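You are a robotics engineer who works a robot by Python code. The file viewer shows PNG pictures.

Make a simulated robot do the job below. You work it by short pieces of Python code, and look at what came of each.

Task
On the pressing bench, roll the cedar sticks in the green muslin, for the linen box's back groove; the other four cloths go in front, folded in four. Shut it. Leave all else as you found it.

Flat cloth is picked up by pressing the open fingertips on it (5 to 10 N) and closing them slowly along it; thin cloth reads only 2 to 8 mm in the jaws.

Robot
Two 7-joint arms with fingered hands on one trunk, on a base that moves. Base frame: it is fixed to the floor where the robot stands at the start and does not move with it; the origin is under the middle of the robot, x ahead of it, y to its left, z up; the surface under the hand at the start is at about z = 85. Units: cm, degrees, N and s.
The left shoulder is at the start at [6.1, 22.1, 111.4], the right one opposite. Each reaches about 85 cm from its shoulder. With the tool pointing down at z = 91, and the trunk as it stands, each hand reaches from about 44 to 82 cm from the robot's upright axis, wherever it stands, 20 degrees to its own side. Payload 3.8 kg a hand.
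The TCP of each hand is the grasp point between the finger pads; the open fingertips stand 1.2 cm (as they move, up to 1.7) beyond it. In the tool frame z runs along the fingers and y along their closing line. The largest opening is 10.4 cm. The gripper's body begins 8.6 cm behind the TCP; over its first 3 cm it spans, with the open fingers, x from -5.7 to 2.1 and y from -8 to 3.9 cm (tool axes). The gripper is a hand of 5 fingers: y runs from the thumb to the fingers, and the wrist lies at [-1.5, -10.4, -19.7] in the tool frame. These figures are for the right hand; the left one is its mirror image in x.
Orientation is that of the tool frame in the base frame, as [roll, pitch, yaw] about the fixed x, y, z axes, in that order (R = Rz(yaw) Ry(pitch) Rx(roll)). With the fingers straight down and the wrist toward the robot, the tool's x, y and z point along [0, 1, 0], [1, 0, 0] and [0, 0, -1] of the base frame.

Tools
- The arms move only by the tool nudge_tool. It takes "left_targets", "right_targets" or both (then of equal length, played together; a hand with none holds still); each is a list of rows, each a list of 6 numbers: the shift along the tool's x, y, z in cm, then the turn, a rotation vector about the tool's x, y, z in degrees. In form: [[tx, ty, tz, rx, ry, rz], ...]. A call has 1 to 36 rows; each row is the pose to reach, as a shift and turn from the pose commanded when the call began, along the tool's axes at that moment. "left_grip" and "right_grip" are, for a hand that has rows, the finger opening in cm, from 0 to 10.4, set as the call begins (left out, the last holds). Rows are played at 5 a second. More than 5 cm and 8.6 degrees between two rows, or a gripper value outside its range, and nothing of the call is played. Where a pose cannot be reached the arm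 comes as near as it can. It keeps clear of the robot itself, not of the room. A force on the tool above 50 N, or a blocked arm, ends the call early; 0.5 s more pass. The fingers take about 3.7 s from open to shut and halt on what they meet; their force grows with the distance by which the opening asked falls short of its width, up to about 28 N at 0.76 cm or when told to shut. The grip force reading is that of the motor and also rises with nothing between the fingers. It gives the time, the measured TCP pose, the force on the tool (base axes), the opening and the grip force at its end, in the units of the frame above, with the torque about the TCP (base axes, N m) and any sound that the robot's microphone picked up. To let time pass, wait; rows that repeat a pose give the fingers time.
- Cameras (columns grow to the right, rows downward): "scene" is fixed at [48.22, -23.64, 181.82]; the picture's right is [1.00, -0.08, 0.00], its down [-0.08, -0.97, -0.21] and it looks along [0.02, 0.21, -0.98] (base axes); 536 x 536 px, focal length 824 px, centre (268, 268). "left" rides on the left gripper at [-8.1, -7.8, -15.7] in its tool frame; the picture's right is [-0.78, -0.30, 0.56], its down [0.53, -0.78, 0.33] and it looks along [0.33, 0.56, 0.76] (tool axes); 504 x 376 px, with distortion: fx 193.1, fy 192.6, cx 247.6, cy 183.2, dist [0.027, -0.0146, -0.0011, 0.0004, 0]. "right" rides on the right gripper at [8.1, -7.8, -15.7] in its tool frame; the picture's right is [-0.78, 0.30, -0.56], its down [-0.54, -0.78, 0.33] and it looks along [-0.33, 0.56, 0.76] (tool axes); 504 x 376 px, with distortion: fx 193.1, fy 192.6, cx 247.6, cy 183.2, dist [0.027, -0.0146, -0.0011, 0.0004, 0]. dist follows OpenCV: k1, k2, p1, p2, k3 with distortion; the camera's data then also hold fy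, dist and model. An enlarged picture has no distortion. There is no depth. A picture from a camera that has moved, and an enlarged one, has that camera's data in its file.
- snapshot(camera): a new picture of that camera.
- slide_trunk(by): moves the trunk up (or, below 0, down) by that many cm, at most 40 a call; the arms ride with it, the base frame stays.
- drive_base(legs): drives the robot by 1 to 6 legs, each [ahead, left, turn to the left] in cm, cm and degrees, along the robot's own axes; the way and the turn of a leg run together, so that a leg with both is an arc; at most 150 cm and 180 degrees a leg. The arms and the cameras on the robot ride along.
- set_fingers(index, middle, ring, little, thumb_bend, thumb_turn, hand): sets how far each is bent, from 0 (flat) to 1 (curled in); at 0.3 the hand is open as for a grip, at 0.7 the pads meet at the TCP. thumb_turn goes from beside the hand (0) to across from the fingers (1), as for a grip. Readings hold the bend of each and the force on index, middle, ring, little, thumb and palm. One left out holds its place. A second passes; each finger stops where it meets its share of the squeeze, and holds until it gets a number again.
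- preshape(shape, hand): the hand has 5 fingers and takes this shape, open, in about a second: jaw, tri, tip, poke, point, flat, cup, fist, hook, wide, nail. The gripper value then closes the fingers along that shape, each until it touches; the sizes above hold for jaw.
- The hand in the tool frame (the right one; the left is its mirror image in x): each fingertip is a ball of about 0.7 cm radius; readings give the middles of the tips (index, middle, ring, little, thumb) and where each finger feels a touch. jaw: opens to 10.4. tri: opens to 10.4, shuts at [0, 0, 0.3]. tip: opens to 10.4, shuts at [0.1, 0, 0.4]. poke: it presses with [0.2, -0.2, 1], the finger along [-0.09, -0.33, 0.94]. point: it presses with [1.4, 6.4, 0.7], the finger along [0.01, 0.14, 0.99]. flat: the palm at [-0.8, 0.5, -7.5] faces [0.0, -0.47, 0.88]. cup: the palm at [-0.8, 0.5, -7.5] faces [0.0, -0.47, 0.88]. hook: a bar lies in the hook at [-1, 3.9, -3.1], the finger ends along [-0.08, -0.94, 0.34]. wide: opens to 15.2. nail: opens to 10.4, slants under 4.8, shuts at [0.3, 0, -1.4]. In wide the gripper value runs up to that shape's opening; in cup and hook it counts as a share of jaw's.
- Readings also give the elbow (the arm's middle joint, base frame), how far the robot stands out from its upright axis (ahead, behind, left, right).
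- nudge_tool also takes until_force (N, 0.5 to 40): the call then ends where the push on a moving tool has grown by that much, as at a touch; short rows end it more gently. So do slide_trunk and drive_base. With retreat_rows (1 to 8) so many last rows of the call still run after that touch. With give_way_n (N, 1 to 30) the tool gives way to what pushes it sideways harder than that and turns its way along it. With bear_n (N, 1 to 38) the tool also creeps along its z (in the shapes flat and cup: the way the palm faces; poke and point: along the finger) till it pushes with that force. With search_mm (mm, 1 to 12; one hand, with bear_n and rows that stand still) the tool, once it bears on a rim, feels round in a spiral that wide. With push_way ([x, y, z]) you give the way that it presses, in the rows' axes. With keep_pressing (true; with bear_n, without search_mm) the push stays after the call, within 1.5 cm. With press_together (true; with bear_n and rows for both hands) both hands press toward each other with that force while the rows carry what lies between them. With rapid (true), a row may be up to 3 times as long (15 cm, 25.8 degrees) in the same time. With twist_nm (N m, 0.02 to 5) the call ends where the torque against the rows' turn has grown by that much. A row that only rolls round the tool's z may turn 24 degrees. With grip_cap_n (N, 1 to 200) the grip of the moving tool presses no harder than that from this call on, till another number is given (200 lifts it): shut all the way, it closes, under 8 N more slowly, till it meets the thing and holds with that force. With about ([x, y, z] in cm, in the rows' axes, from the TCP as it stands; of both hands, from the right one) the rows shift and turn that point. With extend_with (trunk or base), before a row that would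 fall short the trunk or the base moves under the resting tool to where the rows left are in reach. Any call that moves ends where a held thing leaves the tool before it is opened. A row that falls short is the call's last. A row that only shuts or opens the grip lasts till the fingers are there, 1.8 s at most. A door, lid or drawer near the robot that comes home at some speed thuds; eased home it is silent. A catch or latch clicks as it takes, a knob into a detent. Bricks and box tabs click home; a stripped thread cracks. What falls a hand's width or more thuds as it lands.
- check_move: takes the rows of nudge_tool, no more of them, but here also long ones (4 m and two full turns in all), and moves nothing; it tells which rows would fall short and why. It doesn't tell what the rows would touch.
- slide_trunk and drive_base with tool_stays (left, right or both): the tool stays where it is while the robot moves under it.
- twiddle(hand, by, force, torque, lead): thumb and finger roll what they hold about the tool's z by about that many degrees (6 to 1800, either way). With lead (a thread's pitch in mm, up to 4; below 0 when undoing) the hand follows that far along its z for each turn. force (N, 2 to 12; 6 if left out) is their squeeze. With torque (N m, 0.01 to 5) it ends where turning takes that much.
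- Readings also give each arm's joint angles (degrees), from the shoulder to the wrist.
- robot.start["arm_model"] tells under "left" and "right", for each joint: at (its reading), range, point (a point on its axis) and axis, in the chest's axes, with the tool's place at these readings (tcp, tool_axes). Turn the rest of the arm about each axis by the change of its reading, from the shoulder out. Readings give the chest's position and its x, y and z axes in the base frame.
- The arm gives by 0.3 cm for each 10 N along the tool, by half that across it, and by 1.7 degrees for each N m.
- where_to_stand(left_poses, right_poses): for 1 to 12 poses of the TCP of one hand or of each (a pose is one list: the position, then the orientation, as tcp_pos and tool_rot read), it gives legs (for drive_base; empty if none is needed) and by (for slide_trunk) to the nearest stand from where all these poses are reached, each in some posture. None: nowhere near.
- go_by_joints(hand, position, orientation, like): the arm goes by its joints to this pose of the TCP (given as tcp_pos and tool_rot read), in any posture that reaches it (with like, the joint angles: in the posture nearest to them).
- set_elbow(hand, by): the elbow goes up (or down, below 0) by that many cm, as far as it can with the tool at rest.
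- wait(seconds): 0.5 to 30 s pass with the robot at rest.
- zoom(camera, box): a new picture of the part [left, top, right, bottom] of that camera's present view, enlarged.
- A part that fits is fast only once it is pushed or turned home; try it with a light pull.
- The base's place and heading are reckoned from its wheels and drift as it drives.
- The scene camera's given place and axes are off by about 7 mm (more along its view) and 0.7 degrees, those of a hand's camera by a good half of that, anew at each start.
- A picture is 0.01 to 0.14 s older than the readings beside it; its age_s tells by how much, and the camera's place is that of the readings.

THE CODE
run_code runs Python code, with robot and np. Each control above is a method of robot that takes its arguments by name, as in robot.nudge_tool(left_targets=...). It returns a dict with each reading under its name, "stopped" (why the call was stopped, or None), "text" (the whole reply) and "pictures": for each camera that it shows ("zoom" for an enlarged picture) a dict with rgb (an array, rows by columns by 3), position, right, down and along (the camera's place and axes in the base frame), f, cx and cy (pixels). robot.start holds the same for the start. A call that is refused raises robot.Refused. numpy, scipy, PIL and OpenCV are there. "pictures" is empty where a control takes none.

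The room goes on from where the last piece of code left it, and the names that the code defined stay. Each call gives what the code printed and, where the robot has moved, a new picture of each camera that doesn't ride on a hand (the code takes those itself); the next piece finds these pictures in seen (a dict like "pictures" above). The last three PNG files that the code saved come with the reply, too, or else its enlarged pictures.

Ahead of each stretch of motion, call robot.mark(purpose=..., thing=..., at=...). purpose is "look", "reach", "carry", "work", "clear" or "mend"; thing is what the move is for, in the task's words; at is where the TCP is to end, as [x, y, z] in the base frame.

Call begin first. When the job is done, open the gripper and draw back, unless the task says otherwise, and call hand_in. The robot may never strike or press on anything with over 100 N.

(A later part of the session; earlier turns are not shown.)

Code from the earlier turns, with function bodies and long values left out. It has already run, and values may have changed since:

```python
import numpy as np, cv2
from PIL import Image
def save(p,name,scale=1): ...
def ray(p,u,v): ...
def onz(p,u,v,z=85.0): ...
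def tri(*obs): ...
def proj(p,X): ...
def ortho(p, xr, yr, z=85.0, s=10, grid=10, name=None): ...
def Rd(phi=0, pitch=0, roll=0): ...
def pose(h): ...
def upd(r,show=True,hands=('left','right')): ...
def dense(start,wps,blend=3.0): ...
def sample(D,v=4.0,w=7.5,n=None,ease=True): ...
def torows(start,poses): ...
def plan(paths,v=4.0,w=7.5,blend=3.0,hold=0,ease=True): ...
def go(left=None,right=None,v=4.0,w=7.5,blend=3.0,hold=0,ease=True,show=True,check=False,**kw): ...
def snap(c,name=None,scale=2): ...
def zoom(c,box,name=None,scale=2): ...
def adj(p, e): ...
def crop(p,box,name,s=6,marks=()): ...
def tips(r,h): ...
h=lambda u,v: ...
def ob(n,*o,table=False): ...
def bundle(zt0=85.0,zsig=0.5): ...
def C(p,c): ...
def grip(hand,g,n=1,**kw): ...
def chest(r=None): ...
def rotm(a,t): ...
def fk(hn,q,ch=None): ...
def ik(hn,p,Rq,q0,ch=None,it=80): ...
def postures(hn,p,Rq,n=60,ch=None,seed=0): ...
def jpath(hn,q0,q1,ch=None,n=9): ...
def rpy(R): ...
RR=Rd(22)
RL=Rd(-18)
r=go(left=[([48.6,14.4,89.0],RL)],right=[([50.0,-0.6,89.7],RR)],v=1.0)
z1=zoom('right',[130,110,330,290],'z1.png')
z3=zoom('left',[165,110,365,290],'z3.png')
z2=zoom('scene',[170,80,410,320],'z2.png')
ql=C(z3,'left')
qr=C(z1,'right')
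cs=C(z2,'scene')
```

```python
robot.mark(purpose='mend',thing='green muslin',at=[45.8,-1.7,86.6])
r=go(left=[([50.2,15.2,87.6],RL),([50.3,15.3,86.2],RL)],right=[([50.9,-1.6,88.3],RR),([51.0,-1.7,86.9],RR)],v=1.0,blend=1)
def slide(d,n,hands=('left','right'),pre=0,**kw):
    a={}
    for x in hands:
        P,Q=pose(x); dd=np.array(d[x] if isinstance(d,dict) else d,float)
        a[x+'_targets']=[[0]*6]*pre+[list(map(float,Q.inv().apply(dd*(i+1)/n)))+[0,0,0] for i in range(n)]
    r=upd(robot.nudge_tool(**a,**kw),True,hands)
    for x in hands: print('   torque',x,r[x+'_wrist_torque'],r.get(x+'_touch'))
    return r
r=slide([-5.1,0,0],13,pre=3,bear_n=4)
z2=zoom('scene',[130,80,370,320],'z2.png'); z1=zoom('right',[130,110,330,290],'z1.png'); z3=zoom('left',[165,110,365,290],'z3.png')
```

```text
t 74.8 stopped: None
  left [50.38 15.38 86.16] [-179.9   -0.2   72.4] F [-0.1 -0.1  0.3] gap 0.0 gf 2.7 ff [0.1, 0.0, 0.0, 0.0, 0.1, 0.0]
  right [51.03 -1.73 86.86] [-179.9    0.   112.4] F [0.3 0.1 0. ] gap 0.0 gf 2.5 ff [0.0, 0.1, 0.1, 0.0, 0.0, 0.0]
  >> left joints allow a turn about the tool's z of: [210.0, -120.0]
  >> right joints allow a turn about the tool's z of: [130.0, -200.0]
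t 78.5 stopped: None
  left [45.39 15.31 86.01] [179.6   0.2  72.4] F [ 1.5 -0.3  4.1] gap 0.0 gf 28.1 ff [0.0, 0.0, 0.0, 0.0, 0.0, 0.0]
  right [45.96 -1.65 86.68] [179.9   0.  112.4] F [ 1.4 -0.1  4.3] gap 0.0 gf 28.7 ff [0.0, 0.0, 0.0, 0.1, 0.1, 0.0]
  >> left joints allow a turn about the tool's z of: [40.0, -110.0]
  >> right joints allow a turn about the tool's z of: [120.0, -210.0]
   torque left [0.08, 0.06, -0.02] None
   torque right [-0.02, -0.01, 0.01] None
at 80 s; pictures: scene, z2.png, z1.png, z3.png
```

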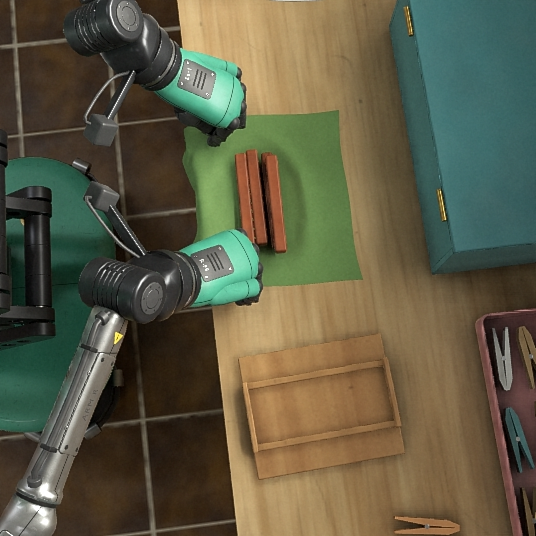

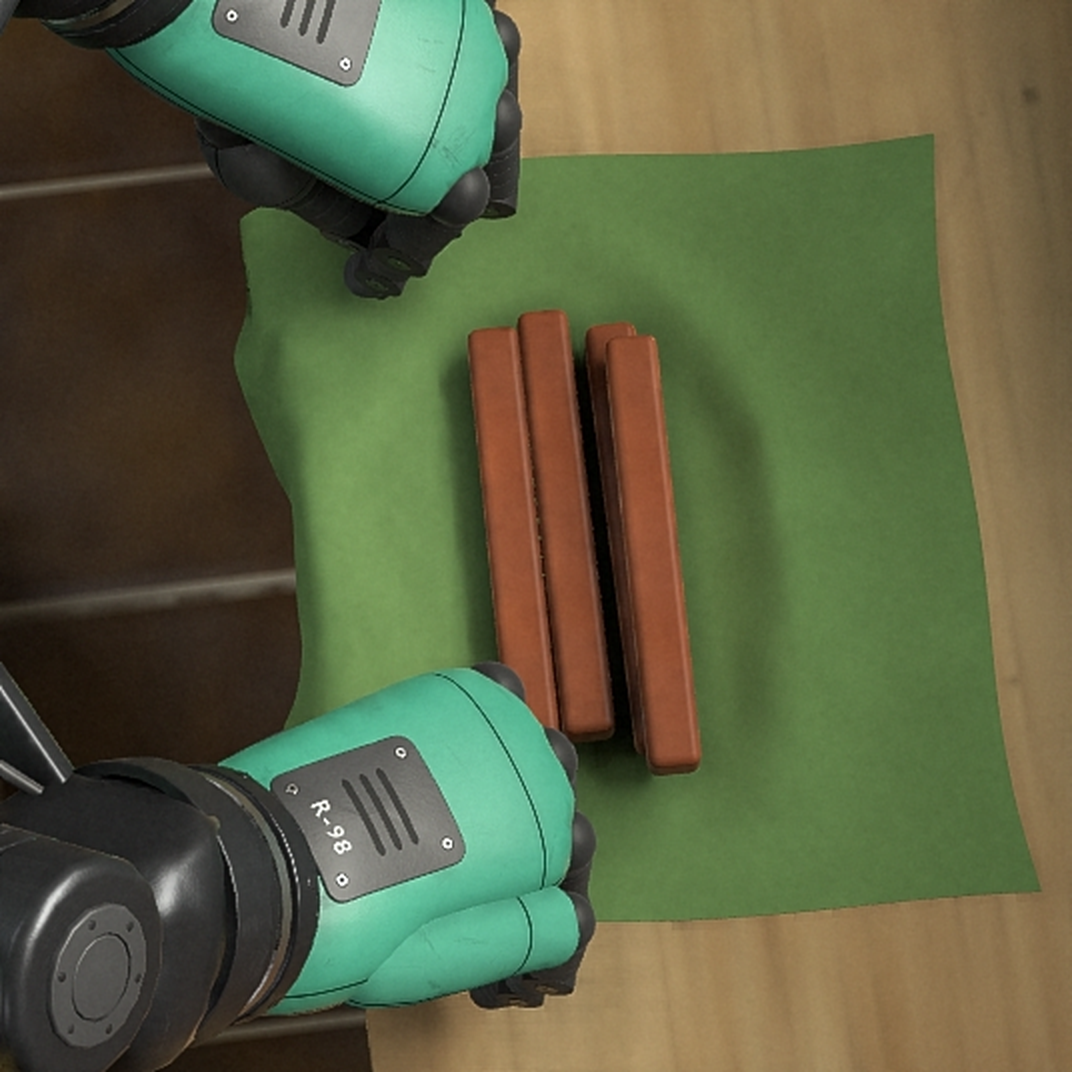

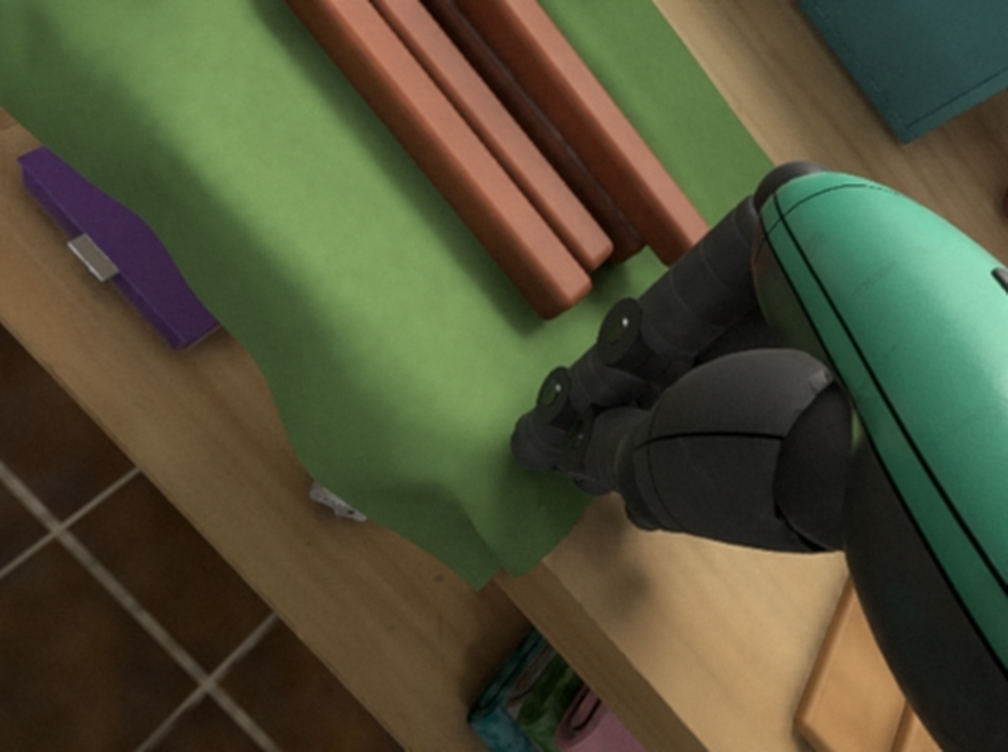

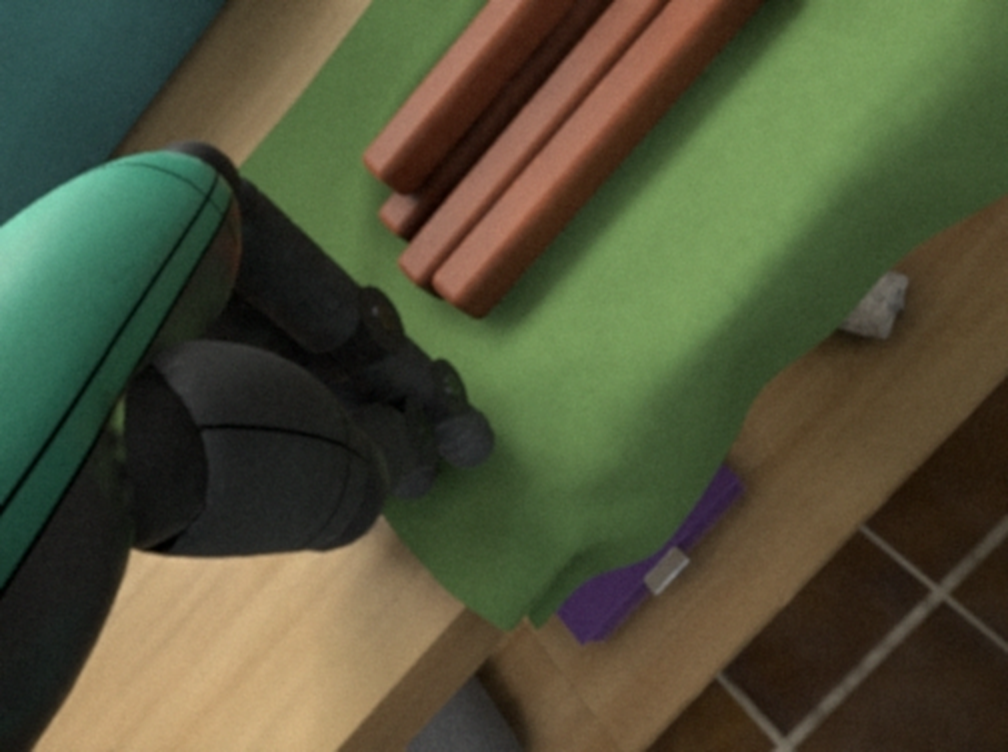

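```python
cs=C(z2,'scene')
print('far edge',[onz(cs,*h(*uv),85.3) for uv in [(933,134),(938,290),(957,400),(985,590),(1000,720),(1041,891)]])
print('sides',[onz(cs,*h(*uv),85.3) for uv in [(750,153),(600,153),(800,915),(620,921)]])
print('sticks',[onz(cs,*h(*uv),z) for uv,z in [((492,332),86.55),((543,314),86.55),((588,730),86.55),((611,326),86.55),((632,338),87.8),((675,763),87.8)]])
RR=Rd(75); RL=Rd(-73)
wl=[([45.6,15.3,91],Rd(-20)),([59.6,15.5,92],RL),([59.9,15.0,89],RL)]; wr=[([46.2,-1.65,91.5],Rd(24)),([60.4,-0.4,92],RR),([60.7,-0.4,89.5],RR)]
go(left=wl,right=wr,check=True)
for d in (12,10,9):
    print(d); go(left=[wl[1],([60,2+d,86],RL)],right=[wr[1],([60.7,2,86.6],RR)],check=True)
```

```text
far edge [array([61.7 , 17.72, 85.3 ]), array([61.38, 13.09, 85.3 ]), array([61.58,  9.85, 85.3 ]), array([61.8 ,  4.37, 85.3 ]), array([61.83,  0.71, 85.3 ]), array([62.44, -4.07, 85.3 ])]
sides [array([56.54, 17.52, 85.3 ]), array([52.36, 17.83, 85.3 ]), array([55.96, -4.23, 85.3 ]), array([51.17, -4.02, 85.3 ])]
sticks [array([48.96, 12.3 , 86.55]), array([50.38, 12.72, 86.55]), array([50.69,  0.95, 86.55]), array([52.2 , 12.24, 86.55]), array([52.68, 11.38, 87.8 ]), array([52.86, -0.43, 87.8 ])]
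10 rows: every row is in reach
left fingertips at the last pose, as now bent (base frame): [[59.2, 14.8, 88.4], [61.0, 15.2, 88.2], [62.4, 15.8, 88.7], [63.9, 16.0, 89.9], [60.2, 14.2, 88.9]]
right fingertips at the last pose, as now bent (base frame): [[60.0, -0.3, 88.9], [61.9, -0.5, 88.7], [63.2, -1.2, 89.2], [64.9, -1.4, 90.4], [61.0, -0.1, 89.1]]
12
10 rows: every row is in reach
left fingertips at the last pose, as now bent (base frame): [[59.3, 13.8, 85.4], [61.0, 14.3, 85.2], [62.4, 14.8, 85.7], [63.9, 15.0, 86.9], [60.3, 13.2, 85.9]]
right fingertips at the last pose, as now bent (base frame): [[60.0, 2.1, 86.0], [61.9, 1.9, 85.8], [63.2, 1.2, 86.3], [64.8, 1.0, 87.5], [61.0, 2.3, 86.2]]
10
10 rows: every row is in reach
left fingertips at the last pose, as now bent (base frame): [[59.3, 11.8, 85.4], [61.0, 12.3, 85.2], [62.4, 12.8, 85.7], [63.9, 13.0, 86.9], [60.3, 11.2, 85.9]]
right fingertips at the last pose, as now bent (base frame): [[60.0, 2.1, 86.0], [61.9, 1.9, 85.8], [63.2, 1.2, 86.3], [64.8, 1.0, 87.5], [61.0, 2.3, 86.2]]
9
10 rows: every row is in reach
left fingertips at the last pose, as now bent (base frame): [[59.3, 10.8, 85.4], [61.0, 11.3, 85.2], [62.4, 11.8, 85.7], [63.9, 12.0, 86.9], [60.3, 10.2, 85.9]]
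right fingertips at the last pose, as now bent (base frame): [[60.0, 2.1, 86.0], [61.9, 1.9, 85.8], [63.2, 1.2, 86.3], [64.8, 1.0, 87.5], [61.0, 2.3, 86.2]]
at 83 s; pictures: scene
```

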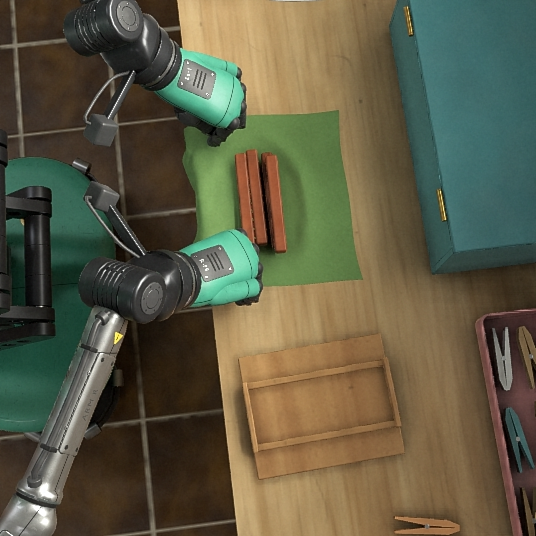

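```python
robot.mark(purpose='reach',thing='far edge of the green muslin',at=[60.5,-0.3,86.6])
r=go(left=wl,right=wr,v=2.5,left_grip=4.8,right_grip=4.8)
print(r['left_fingertips'],r['right_fingertips'],r['left_joint angles'],r['right_joint angles'],r['left_wrist_torque'],r['right_wrist_torque'])
z2=zoom('scene',[190,60,430,300],'z2.png'); z1=zoom('right',[130,110,330,290],'z1.png'); z3=zoom('left',[165,110,365,290],'z3.png')
```

```text
t 86.4 stopped: None
  left [59.79 14.97 88.71] [-179.9    0.2   16.8] F [0.1 0.  0.5] gap 4.59 gf 0.1 ff [0.0, 0.0, 0.1, 0.0, 0.0, 0.0]
  right [60.69 -0.48 89.21] [-179.8   -0.3  164.7] F [ 0.  -0.3 -0.2] gap 4.79 gf 0.0 ff [0.0, 0.0, 0.1, 0.0, 0.1, 0.0]
  >> left joints allow a turn about the tool's z of: [50.0, -170.0]
  >> right joints allow a turn about the tool's z of: [190.0, -50.0]
[[-0.58, 3.14, 0.39], [1.13, 3.12, 0.35], [2.72, 3.17, -0.02], [4.28, 3.31, -1.2], [0.0, -3.17, 0.32]] [[0.57, 3.1, 0.43], [-1.16, 3.11, 0.37], [-2.74, 3.09, 0.0], [-4.12, 3.31, -1.28], [-0.05, -3.22, 0.27]] [102.2, 30.1, -98.3, 74.6, 115.4, -52.3, -37.6] [83.3, 37.1, -67.0, 73.0, 99.0, -71.0, -45.2] [0.04, 0.01, -0.01] [0.07, -0.01, -0.01]
at 86 s; pictures: scene, z2.png, z1.png, z3.png
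```

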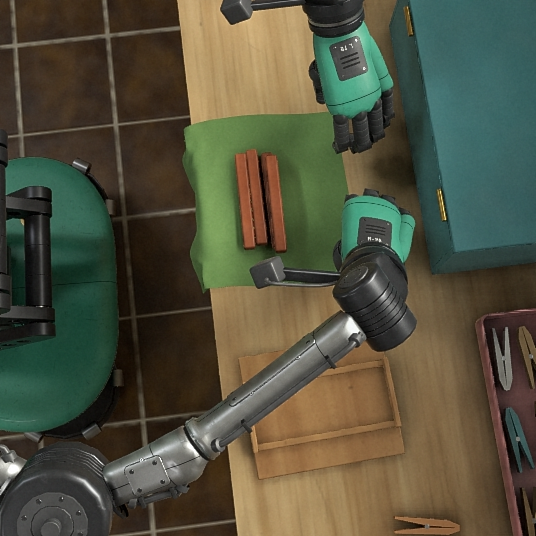

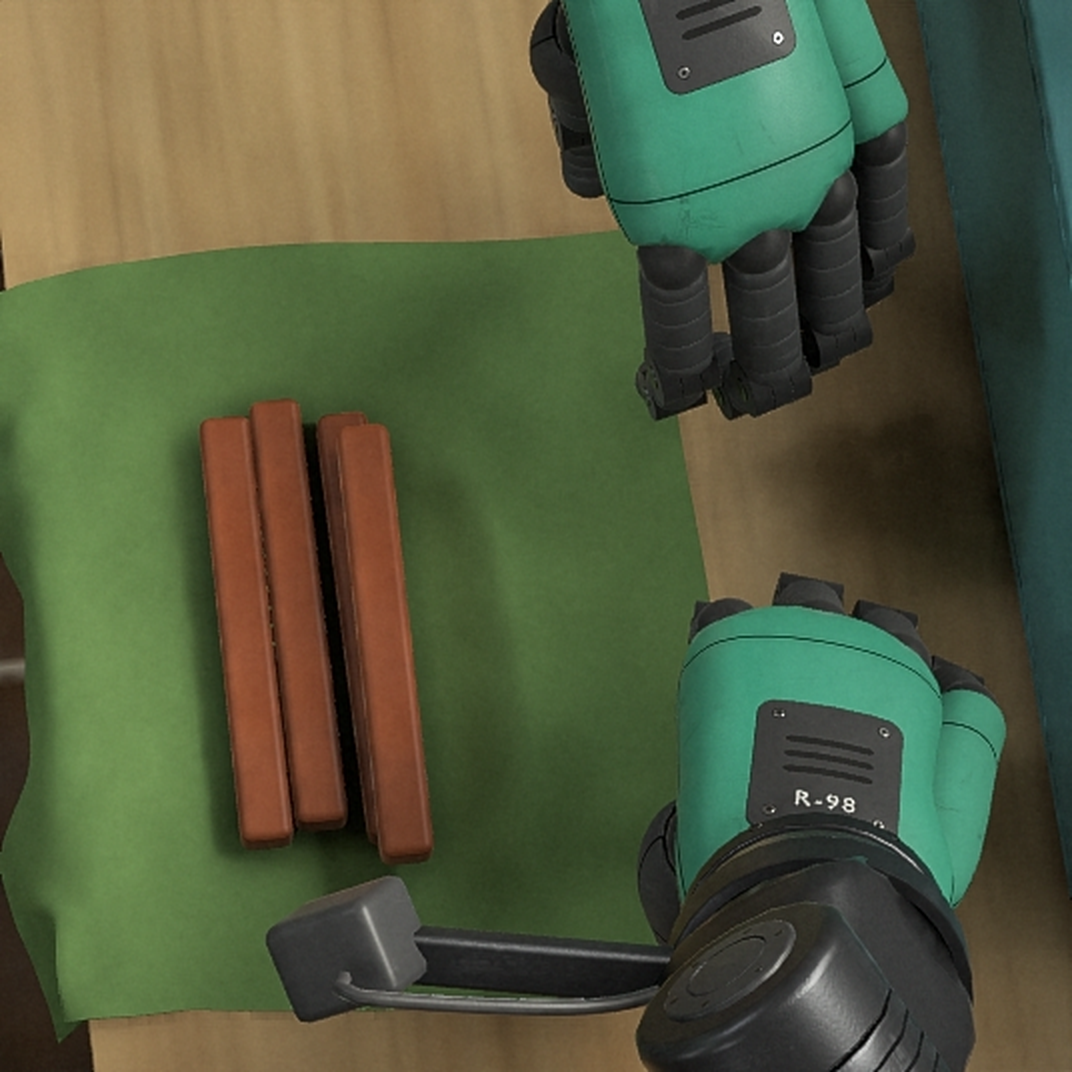

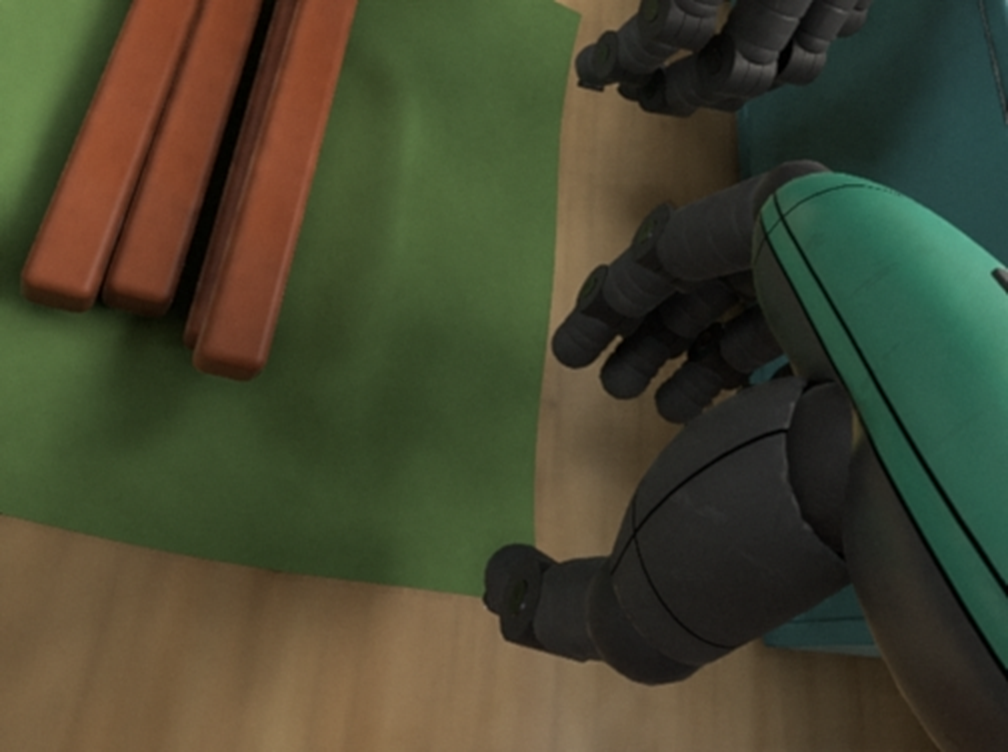

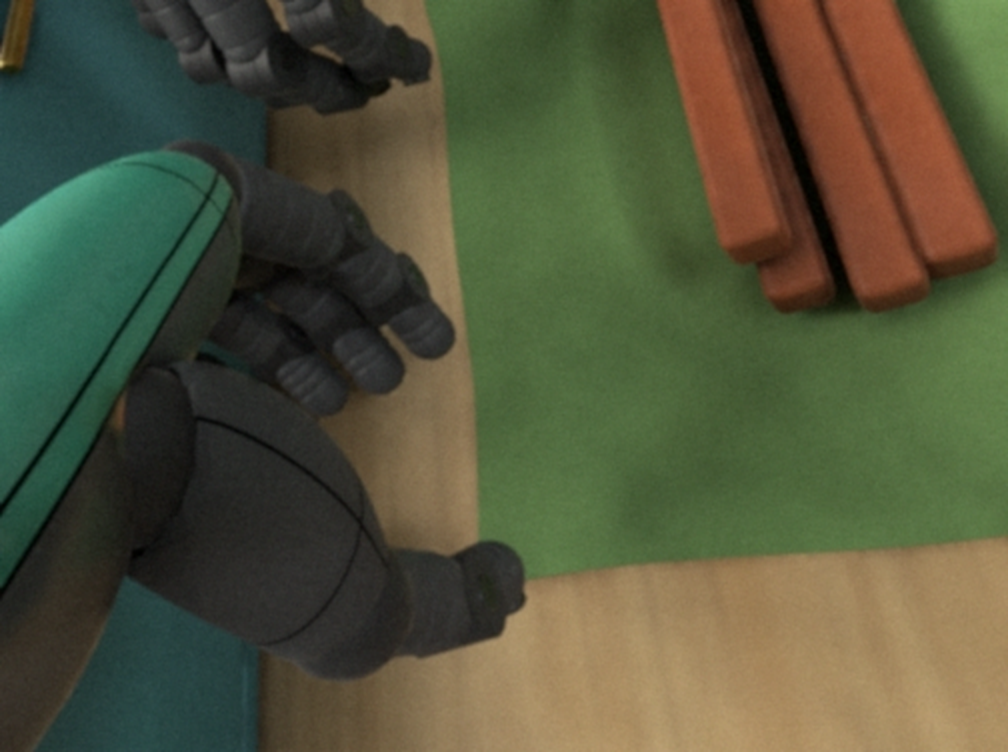

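```python
ql=C(z3,'left'); qr=C(z1,'right')
print('R far',[onz(qr,*h(*uv),85.3) for uv in [(533,530),(540,420),(553,280),(560,130)]],'side',[onz(qr,*h(*uv),85.3) for uv in [(480,596),(300,575)]])
print('L far',[onz(ql,*h(*uv),84.7) for uv in [(479,530),(473,400),(458,270),(445,140)]],'side',[onz(ql,*h(*uv),84.7) for uv in [(530,579),(700,563)]])
print(tips(r,'right'),tips(r,'left'))
```

```text
R far [array([62.32, -1.46, 85.3 ]), array([62.16,  1.72, 85.3 ]), array([62.08,  6.4 , 85.3 ]), array([61.69, 12.26, 85.3 ])] side [array([60.95, -3.4 , 85.3 ]), array([56.25, -3.57, 85.3 ])]
L far [array([61.18, 16.2 , 84.7 ]), array([61.06, 12.45, 84.7 ]), array([61.26,  8.03, 84.7 ]), array([61.41,  2.83, 84.7 ])] side [array([59.76, 17.65, 84.7 ]), array([55.33, 17.77, 84.7 ])]
[[60.96  2.66 88.77]
 [62.63  2.21 88.82]
 [64.15  1.78 89.18]
 [65.54  1.63 90.46]
 [59.89 -3.6  88.95]] [[60.14 11.8  88.32]
 [61.77 12.31 88.35]
 [63.31 12.72 88.71]
 [64.85 13.04 89.89]
 [58.87 18.   88.4 ]]
at 86 s; pictures: none, as the robot has not moved
```

```python
r=go(right=[([60.5,0.3,86.95],RR)],v=1.0)
t0=np.array(r['right_wrist_torque']); print(t0)
r=slide([0,0,0],5,hands=('right',),bear_n=6)
def cop(r,x,t0):
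    F=np.array(r[x+'_contact_force']); T=np.array(r[x+'_wrist_torque'])-t0; P,Q=pose(x)
    # where the push acts, taking it 1.2 cm below the TCP
    d=np.array([(-T[1]*100-1.2*F[0])/F[2],(T[0]*100-1.2*F[1])/F[2],-1.2]); return Q.inv().apply(d)
print('push at',cop(r,'right',t0))
z1=zoom('right',[170,150,330,290],'z1.png')
```

```text
t 87.5 stopped: None
  right [60.5   0.26 86.97] [-179.9    0.1  165.2] F [ 0.1 -0.1  0.2] gap 4.79 gf 0.0 ff [0.0, 0.1, 0.0, 0.1, 0.0, 0.0]
  >> right joints allow a turn about the tool's z of: [190.0, -50.0]
[0. 0. 0.]
t 89.0 stopped: None
  right [60.5   0.34 86.58] [179.8   0.2 165.2] F [-0.4 -0.8  6.6] gap 4.79 gf 0.2 ff [0.0, 0.1, 0.1, 0.0, 0.0, 0.0]
  >> right joints allow a turn about the tool's z of: [190.0, -50.0]
   torque right [0.0, 0.07, 0.01] None
push at [ 1.   -0.12  1.2 ]
at 89 s; pictures: scene, z1.png
```

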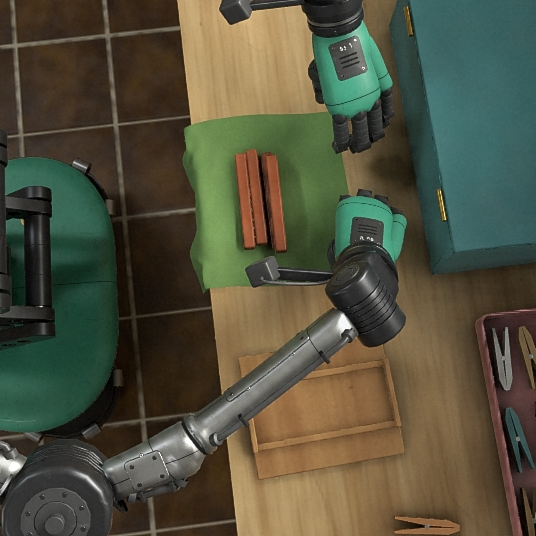

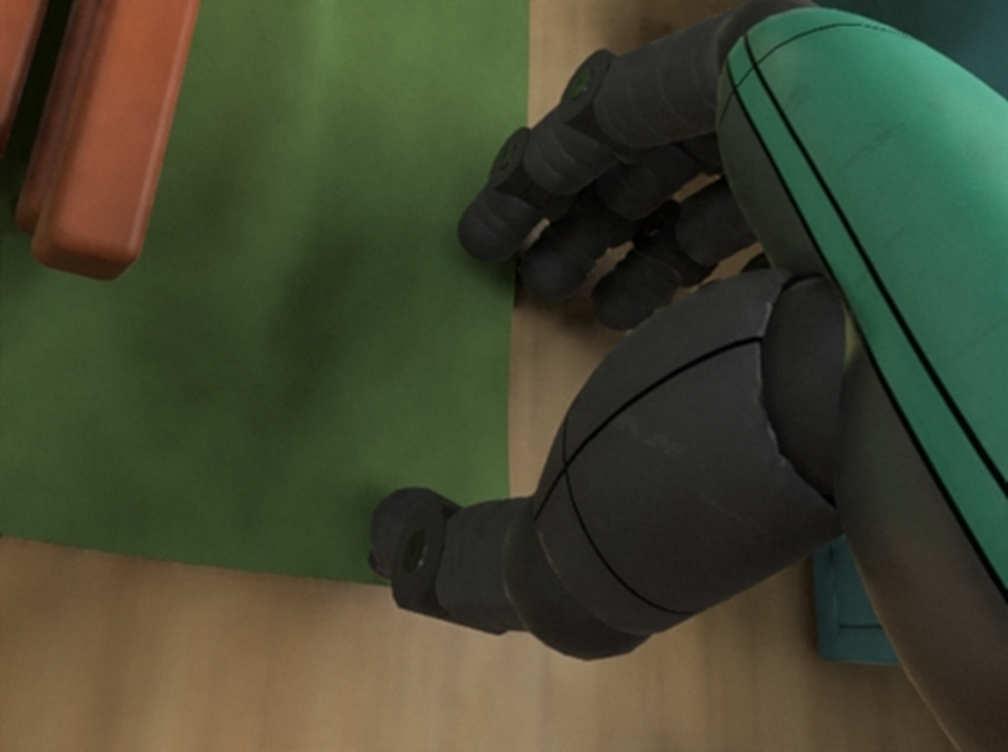

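```python
ims=[]
def step(x,g,dy,n=2,**kw):
    r=robot.nudge_tool(**{x+'_targets':[[0,dy*(i+1)/n,0,0,0,0] for i in range(n)],x+'_grip':g},**kw); upd(r,False)
    print(g,np.array(r[x+'_tcp_pos']),np.array(r[x+'_contact_force']),'gap',r[x+'_finger_gap'],'gf',r[x+'_gripper_force'],r[x+'_finger forces'],'cop',cop(r,x,np.zeros(3)),r['stopped'])
    return r
for g in (3.6,2.4,1.3):
    r=step('right',g,0.58,bear_n=6)
    ims.append(zoom('right',[190,170,300,270])['rgb'])
print(r['right_fingertips'])
Image.fromarray(np.hstack(ims)).save('z1.png')
z3=zoom('left',[220,90,330,190],'z3.png')
```

```text
3.6 [60.62  0.88 86.35] [-0.1  0.3  1.9] gap 2.72 gf 7.3 [0.1, 0.3, 0.1, 0.0, 0.1, 0.0] cop [0.09 4.68 1.21] None
2.4 [60.8   1.39 86.59] [-0.8 -0.6  7.6] gap 2.27 gf 0.1 [0.0, 0.1, 0.1, 0.0, 0.1, 0.1] cop [ 0.5  -0.71  1.2 ] None
1.3 [60.88  1.99 86.43] [ 0.2 -0.9  3.4] gap 1.37 gf 14.0 [0.0, 0.0, 0.0, 0.0, 0.0, 0.0] cop [1.38 1.49 1.19] None
[[0.61, 0.95, 0.21], [-1.07, 1.04, 0.06], [-2.6, 0.97, 0.01], [-4.19, 1.16, -1.27], [0.1, -0.36, -0.06]]
at 93 s; pictures: scene, z1.png, z3.png
```

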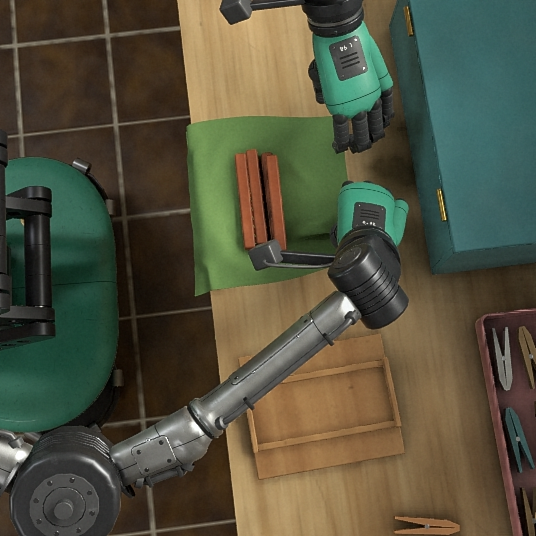

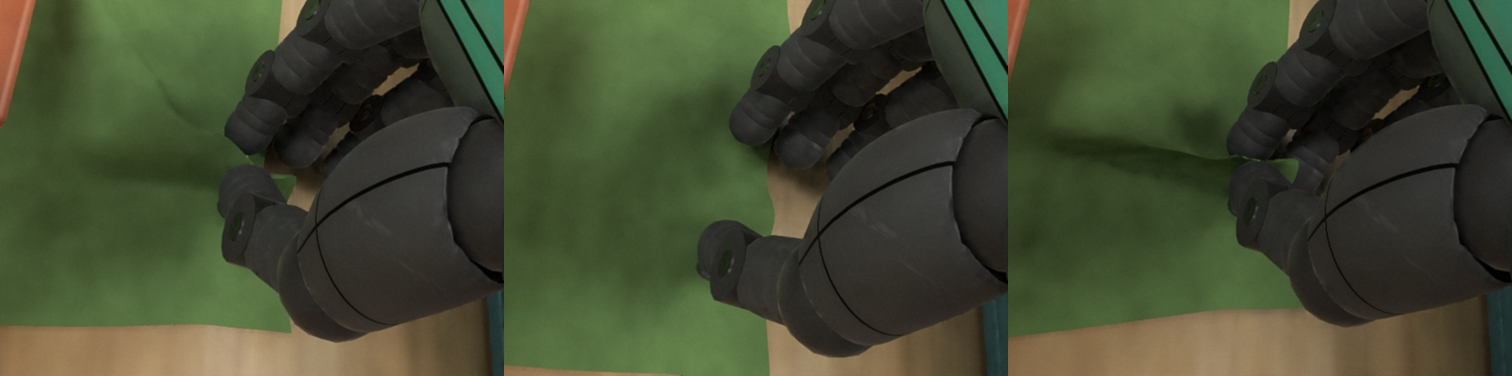

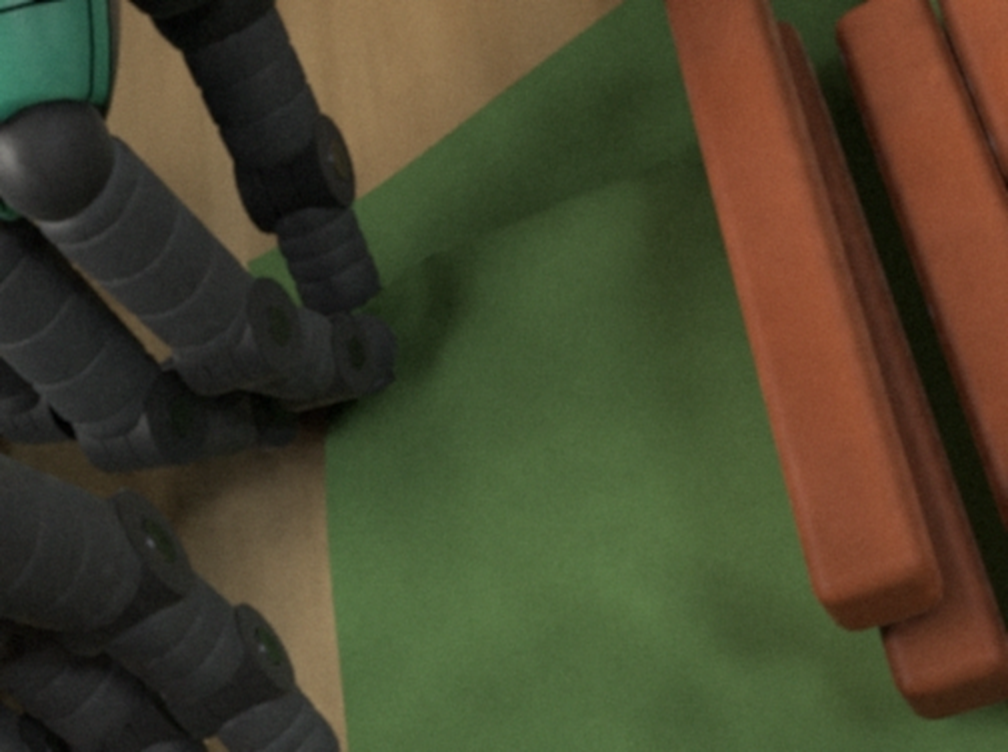

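```python
r=step('right',0,0.3,n=3,bear_n=6)
print(r['right_fingertips'],r['right_bend'])
z1=zoom('right',[205,185,285,255],'z1.png'); z3=zoom('left',[220,90,330,190],'z3.png')
```

```text
0 [60.91  2.31 86.58] [-1.4 -0.5  6.6] gap 0.25 gf 27.8 [0.2, 0.0, 0.0, 0.0, 0.0, 0.0] cop [0.68 1.17 1.2 ] None
[[0.47, 1.0, 0.35], [-1.1, 0.62, 0.24], [-2.65, 0.39, -0.04], [-4.29, 0.7, -1.26], [-0.17, 0.17, -0.12]] [0.68, 0.71, 0.71, 0.71, 0.73, 1.0]
at 94 s; pictures: scene, z1.png, z3.png
```

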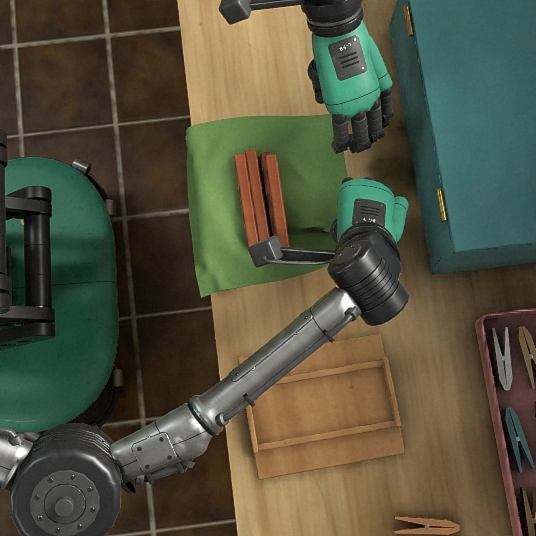

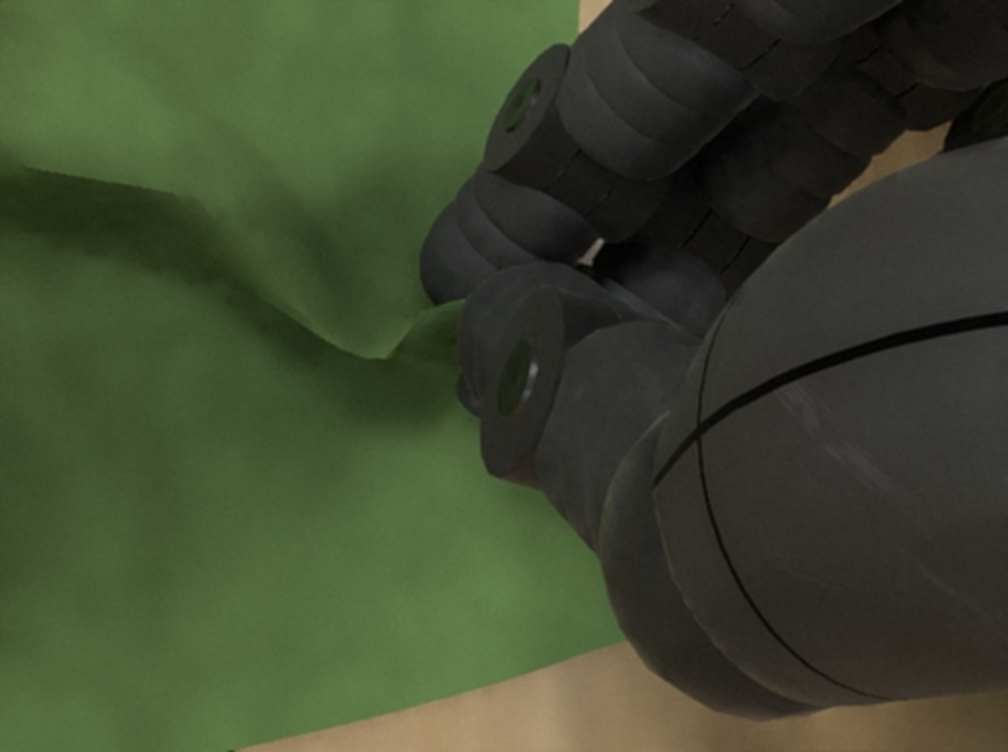

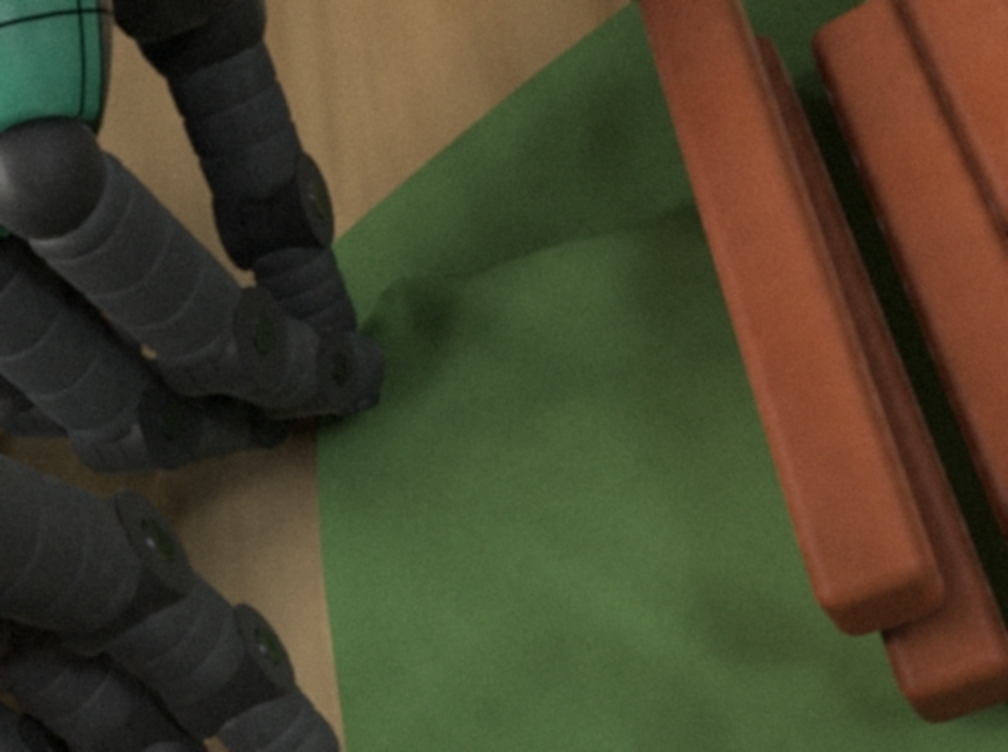

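```python
robot.mark(purpose='work',thing='far edge of the green muslin',at=[60.5,2.3,88.8])
r=go(right=[([60.9,2.3,87.3],RR),([60.5,2.3,88.8],Rd(75,15))],v=0.6,w=4,blend=0.5)
print(r['right_fingertips'],r['right_bend'])
z1=zoom('right',[190,170,300,270],'z1.png'); z3=zoom('left',[220,80,330,190],'z3.png')
```

```text
t 96.1 stopped: None
  right [60.63  2.21 88.41] [165.3  -0.3 164.9] F [-0.2 -0.3  0. ] gap 0.25 gf 27.9 ff [0.0, 0.0, 0.1, 0.1, 0.0, 0.0]
  >> right joints allow a turn about the tool's z of: [210.0, -60.0]
[[0.47, 1.0, 0.35], [-1.1, 0.72, 0.35], [-2.65, 0.39, -0.04], [-4.29, 0.7, -1.26], [-0.06, 0.21, -0.14]] [0.68, 0.71, 0.71, 0.71, 0.73, 1.0]
at 97 s; pictures: scene, z1.png, z3.png
```

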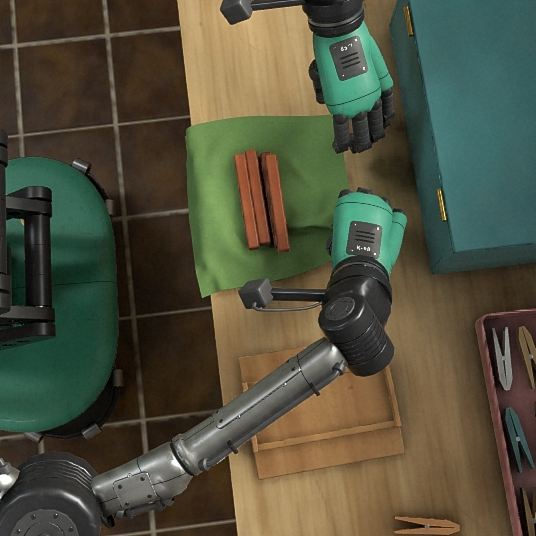

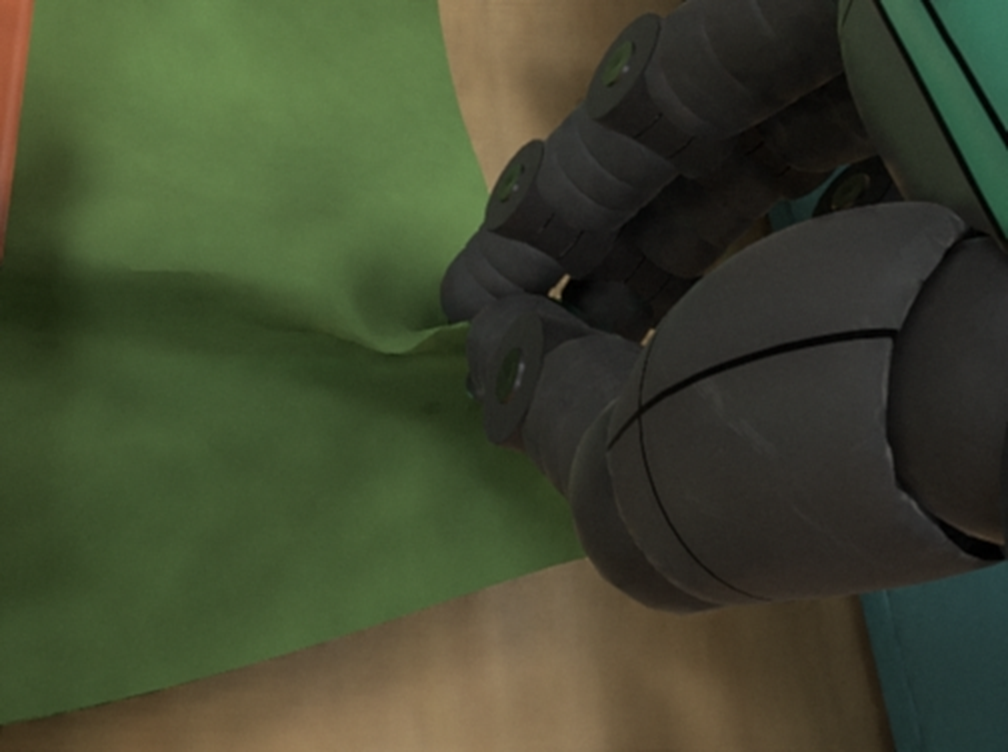

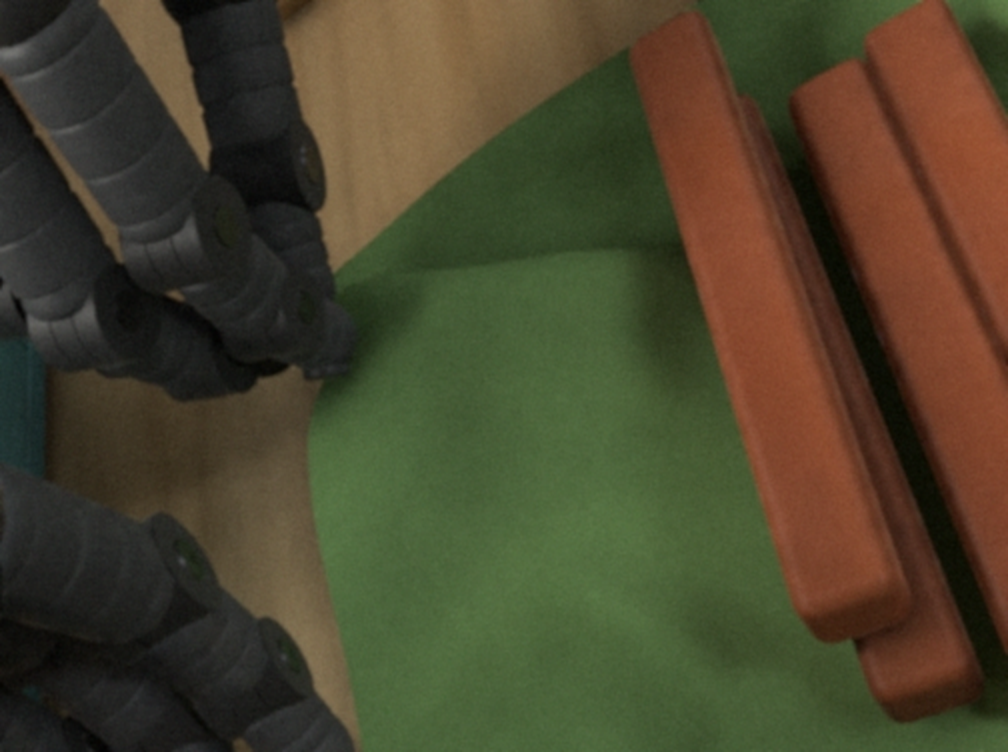

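```python
z3=zoom('left',[165,110,365,290],'z3.png')
def mask_green(p):
    a=np.asarray(p['rgb']).astype(float); return (a[...,1]>a[...,0]*1.12)&(a[...,1]>a[...,2]*1.3)
ortho(C(z3,'left'),(52,68),(2,22),z=84.7,s=40,grid=2,name='o1.png')
```

```text
at 100 s; pictures: z3.png, o1.png
```

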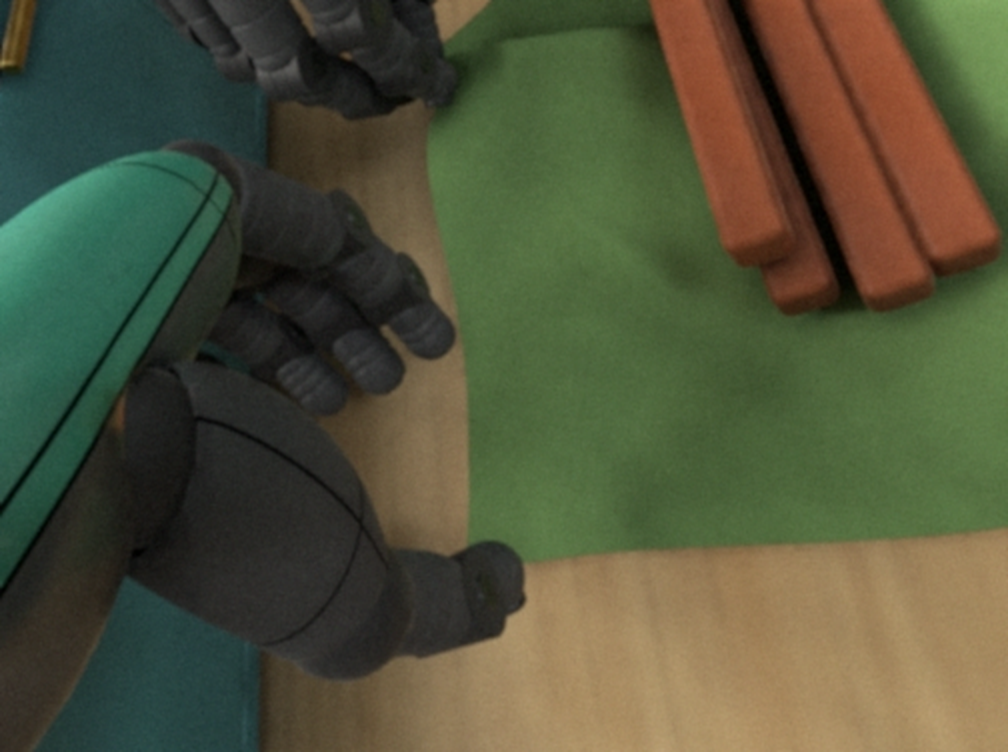

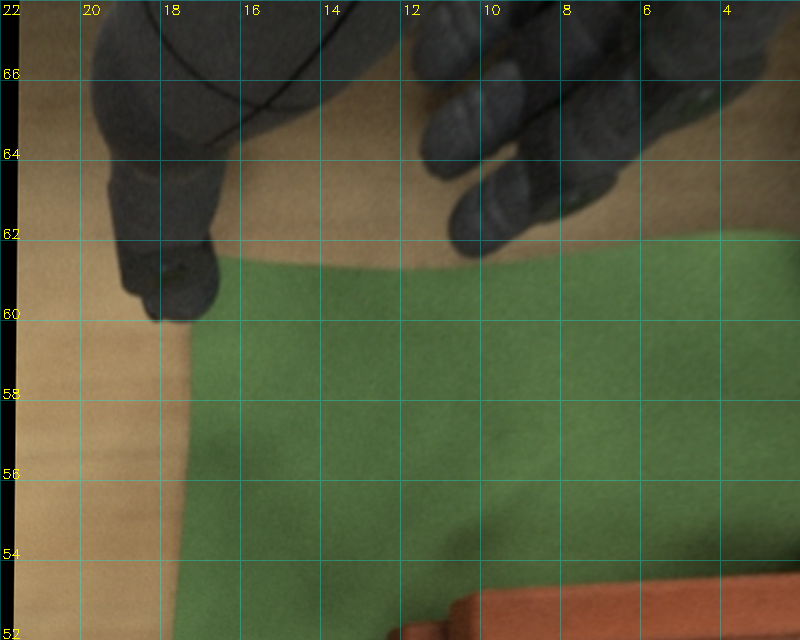

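```python
robot.mark(purpose='reach',thing='far edge of the green muslin',at=[59.6,13.3,86.0])
r=go(left=[([59.6,13.3,86.35],RL)],v=1.0)
r=slide([0,0,0],4,hands=('left',),bear_n=7)
print(cop(r,'left',np.zeros(3)))
r=step('left',0,1.6,n=6,bear_n=7,grip_cap_n=7)
print(r['t'],r['left_fingertips'],r['left_bend'])
z3=zoom('left',[195,170,305,270],'z3.png')
```

```text
t 101.8 stopped: None
  left [59.65 13.26 86.32] [-179.9    0.2   16.8] F [0.  0.  0.1] gap 4.59 gf 0.1 ff [0.1, 0.0, 0.0, 0.1, 0.0, 0.0]
  >> left joints allow a turn about the tool's z of: [50.0, -170.0]
t 103.1 stopped: None
  left [59.62 13.27 85.9 ] [-179.9   -0.1   17. ] F [-0.1  0.7  7.2] gap 4.68 gf 0.0 ff [0.0, 0.1, 0.0, 0.0, 0.5, 0.0]
  >> left joints allow a turn about the tool's z of: [50.0, -170.0]
   torque left [0.15, 0.09, -0.03] [None, None, None, None, [-0.33, -3.64, 1.09]]
[-0.61 -2.24  1.2 ]
0 [60.12 11.83 85.98] [-0.2  1.3  8.5] gap 1.12 gf 0.0 [0.0, 0.0, 0.0, 0.0, 2.2, 0.0] cop [-1.   -1.46  1.2 ] None
104.8 [[-0.55, 1.11, 0.41], [1.16, 1.29, 0.44], [2.64, 0.91, 0.0], [4.3, 0.95, -1.12], [-0.02, -1.93, 0.37]] [0.66, 0.66, 0.69, 0.69, 0.64, 1.0]
at 105 s; pictures: scene, z3.png
```

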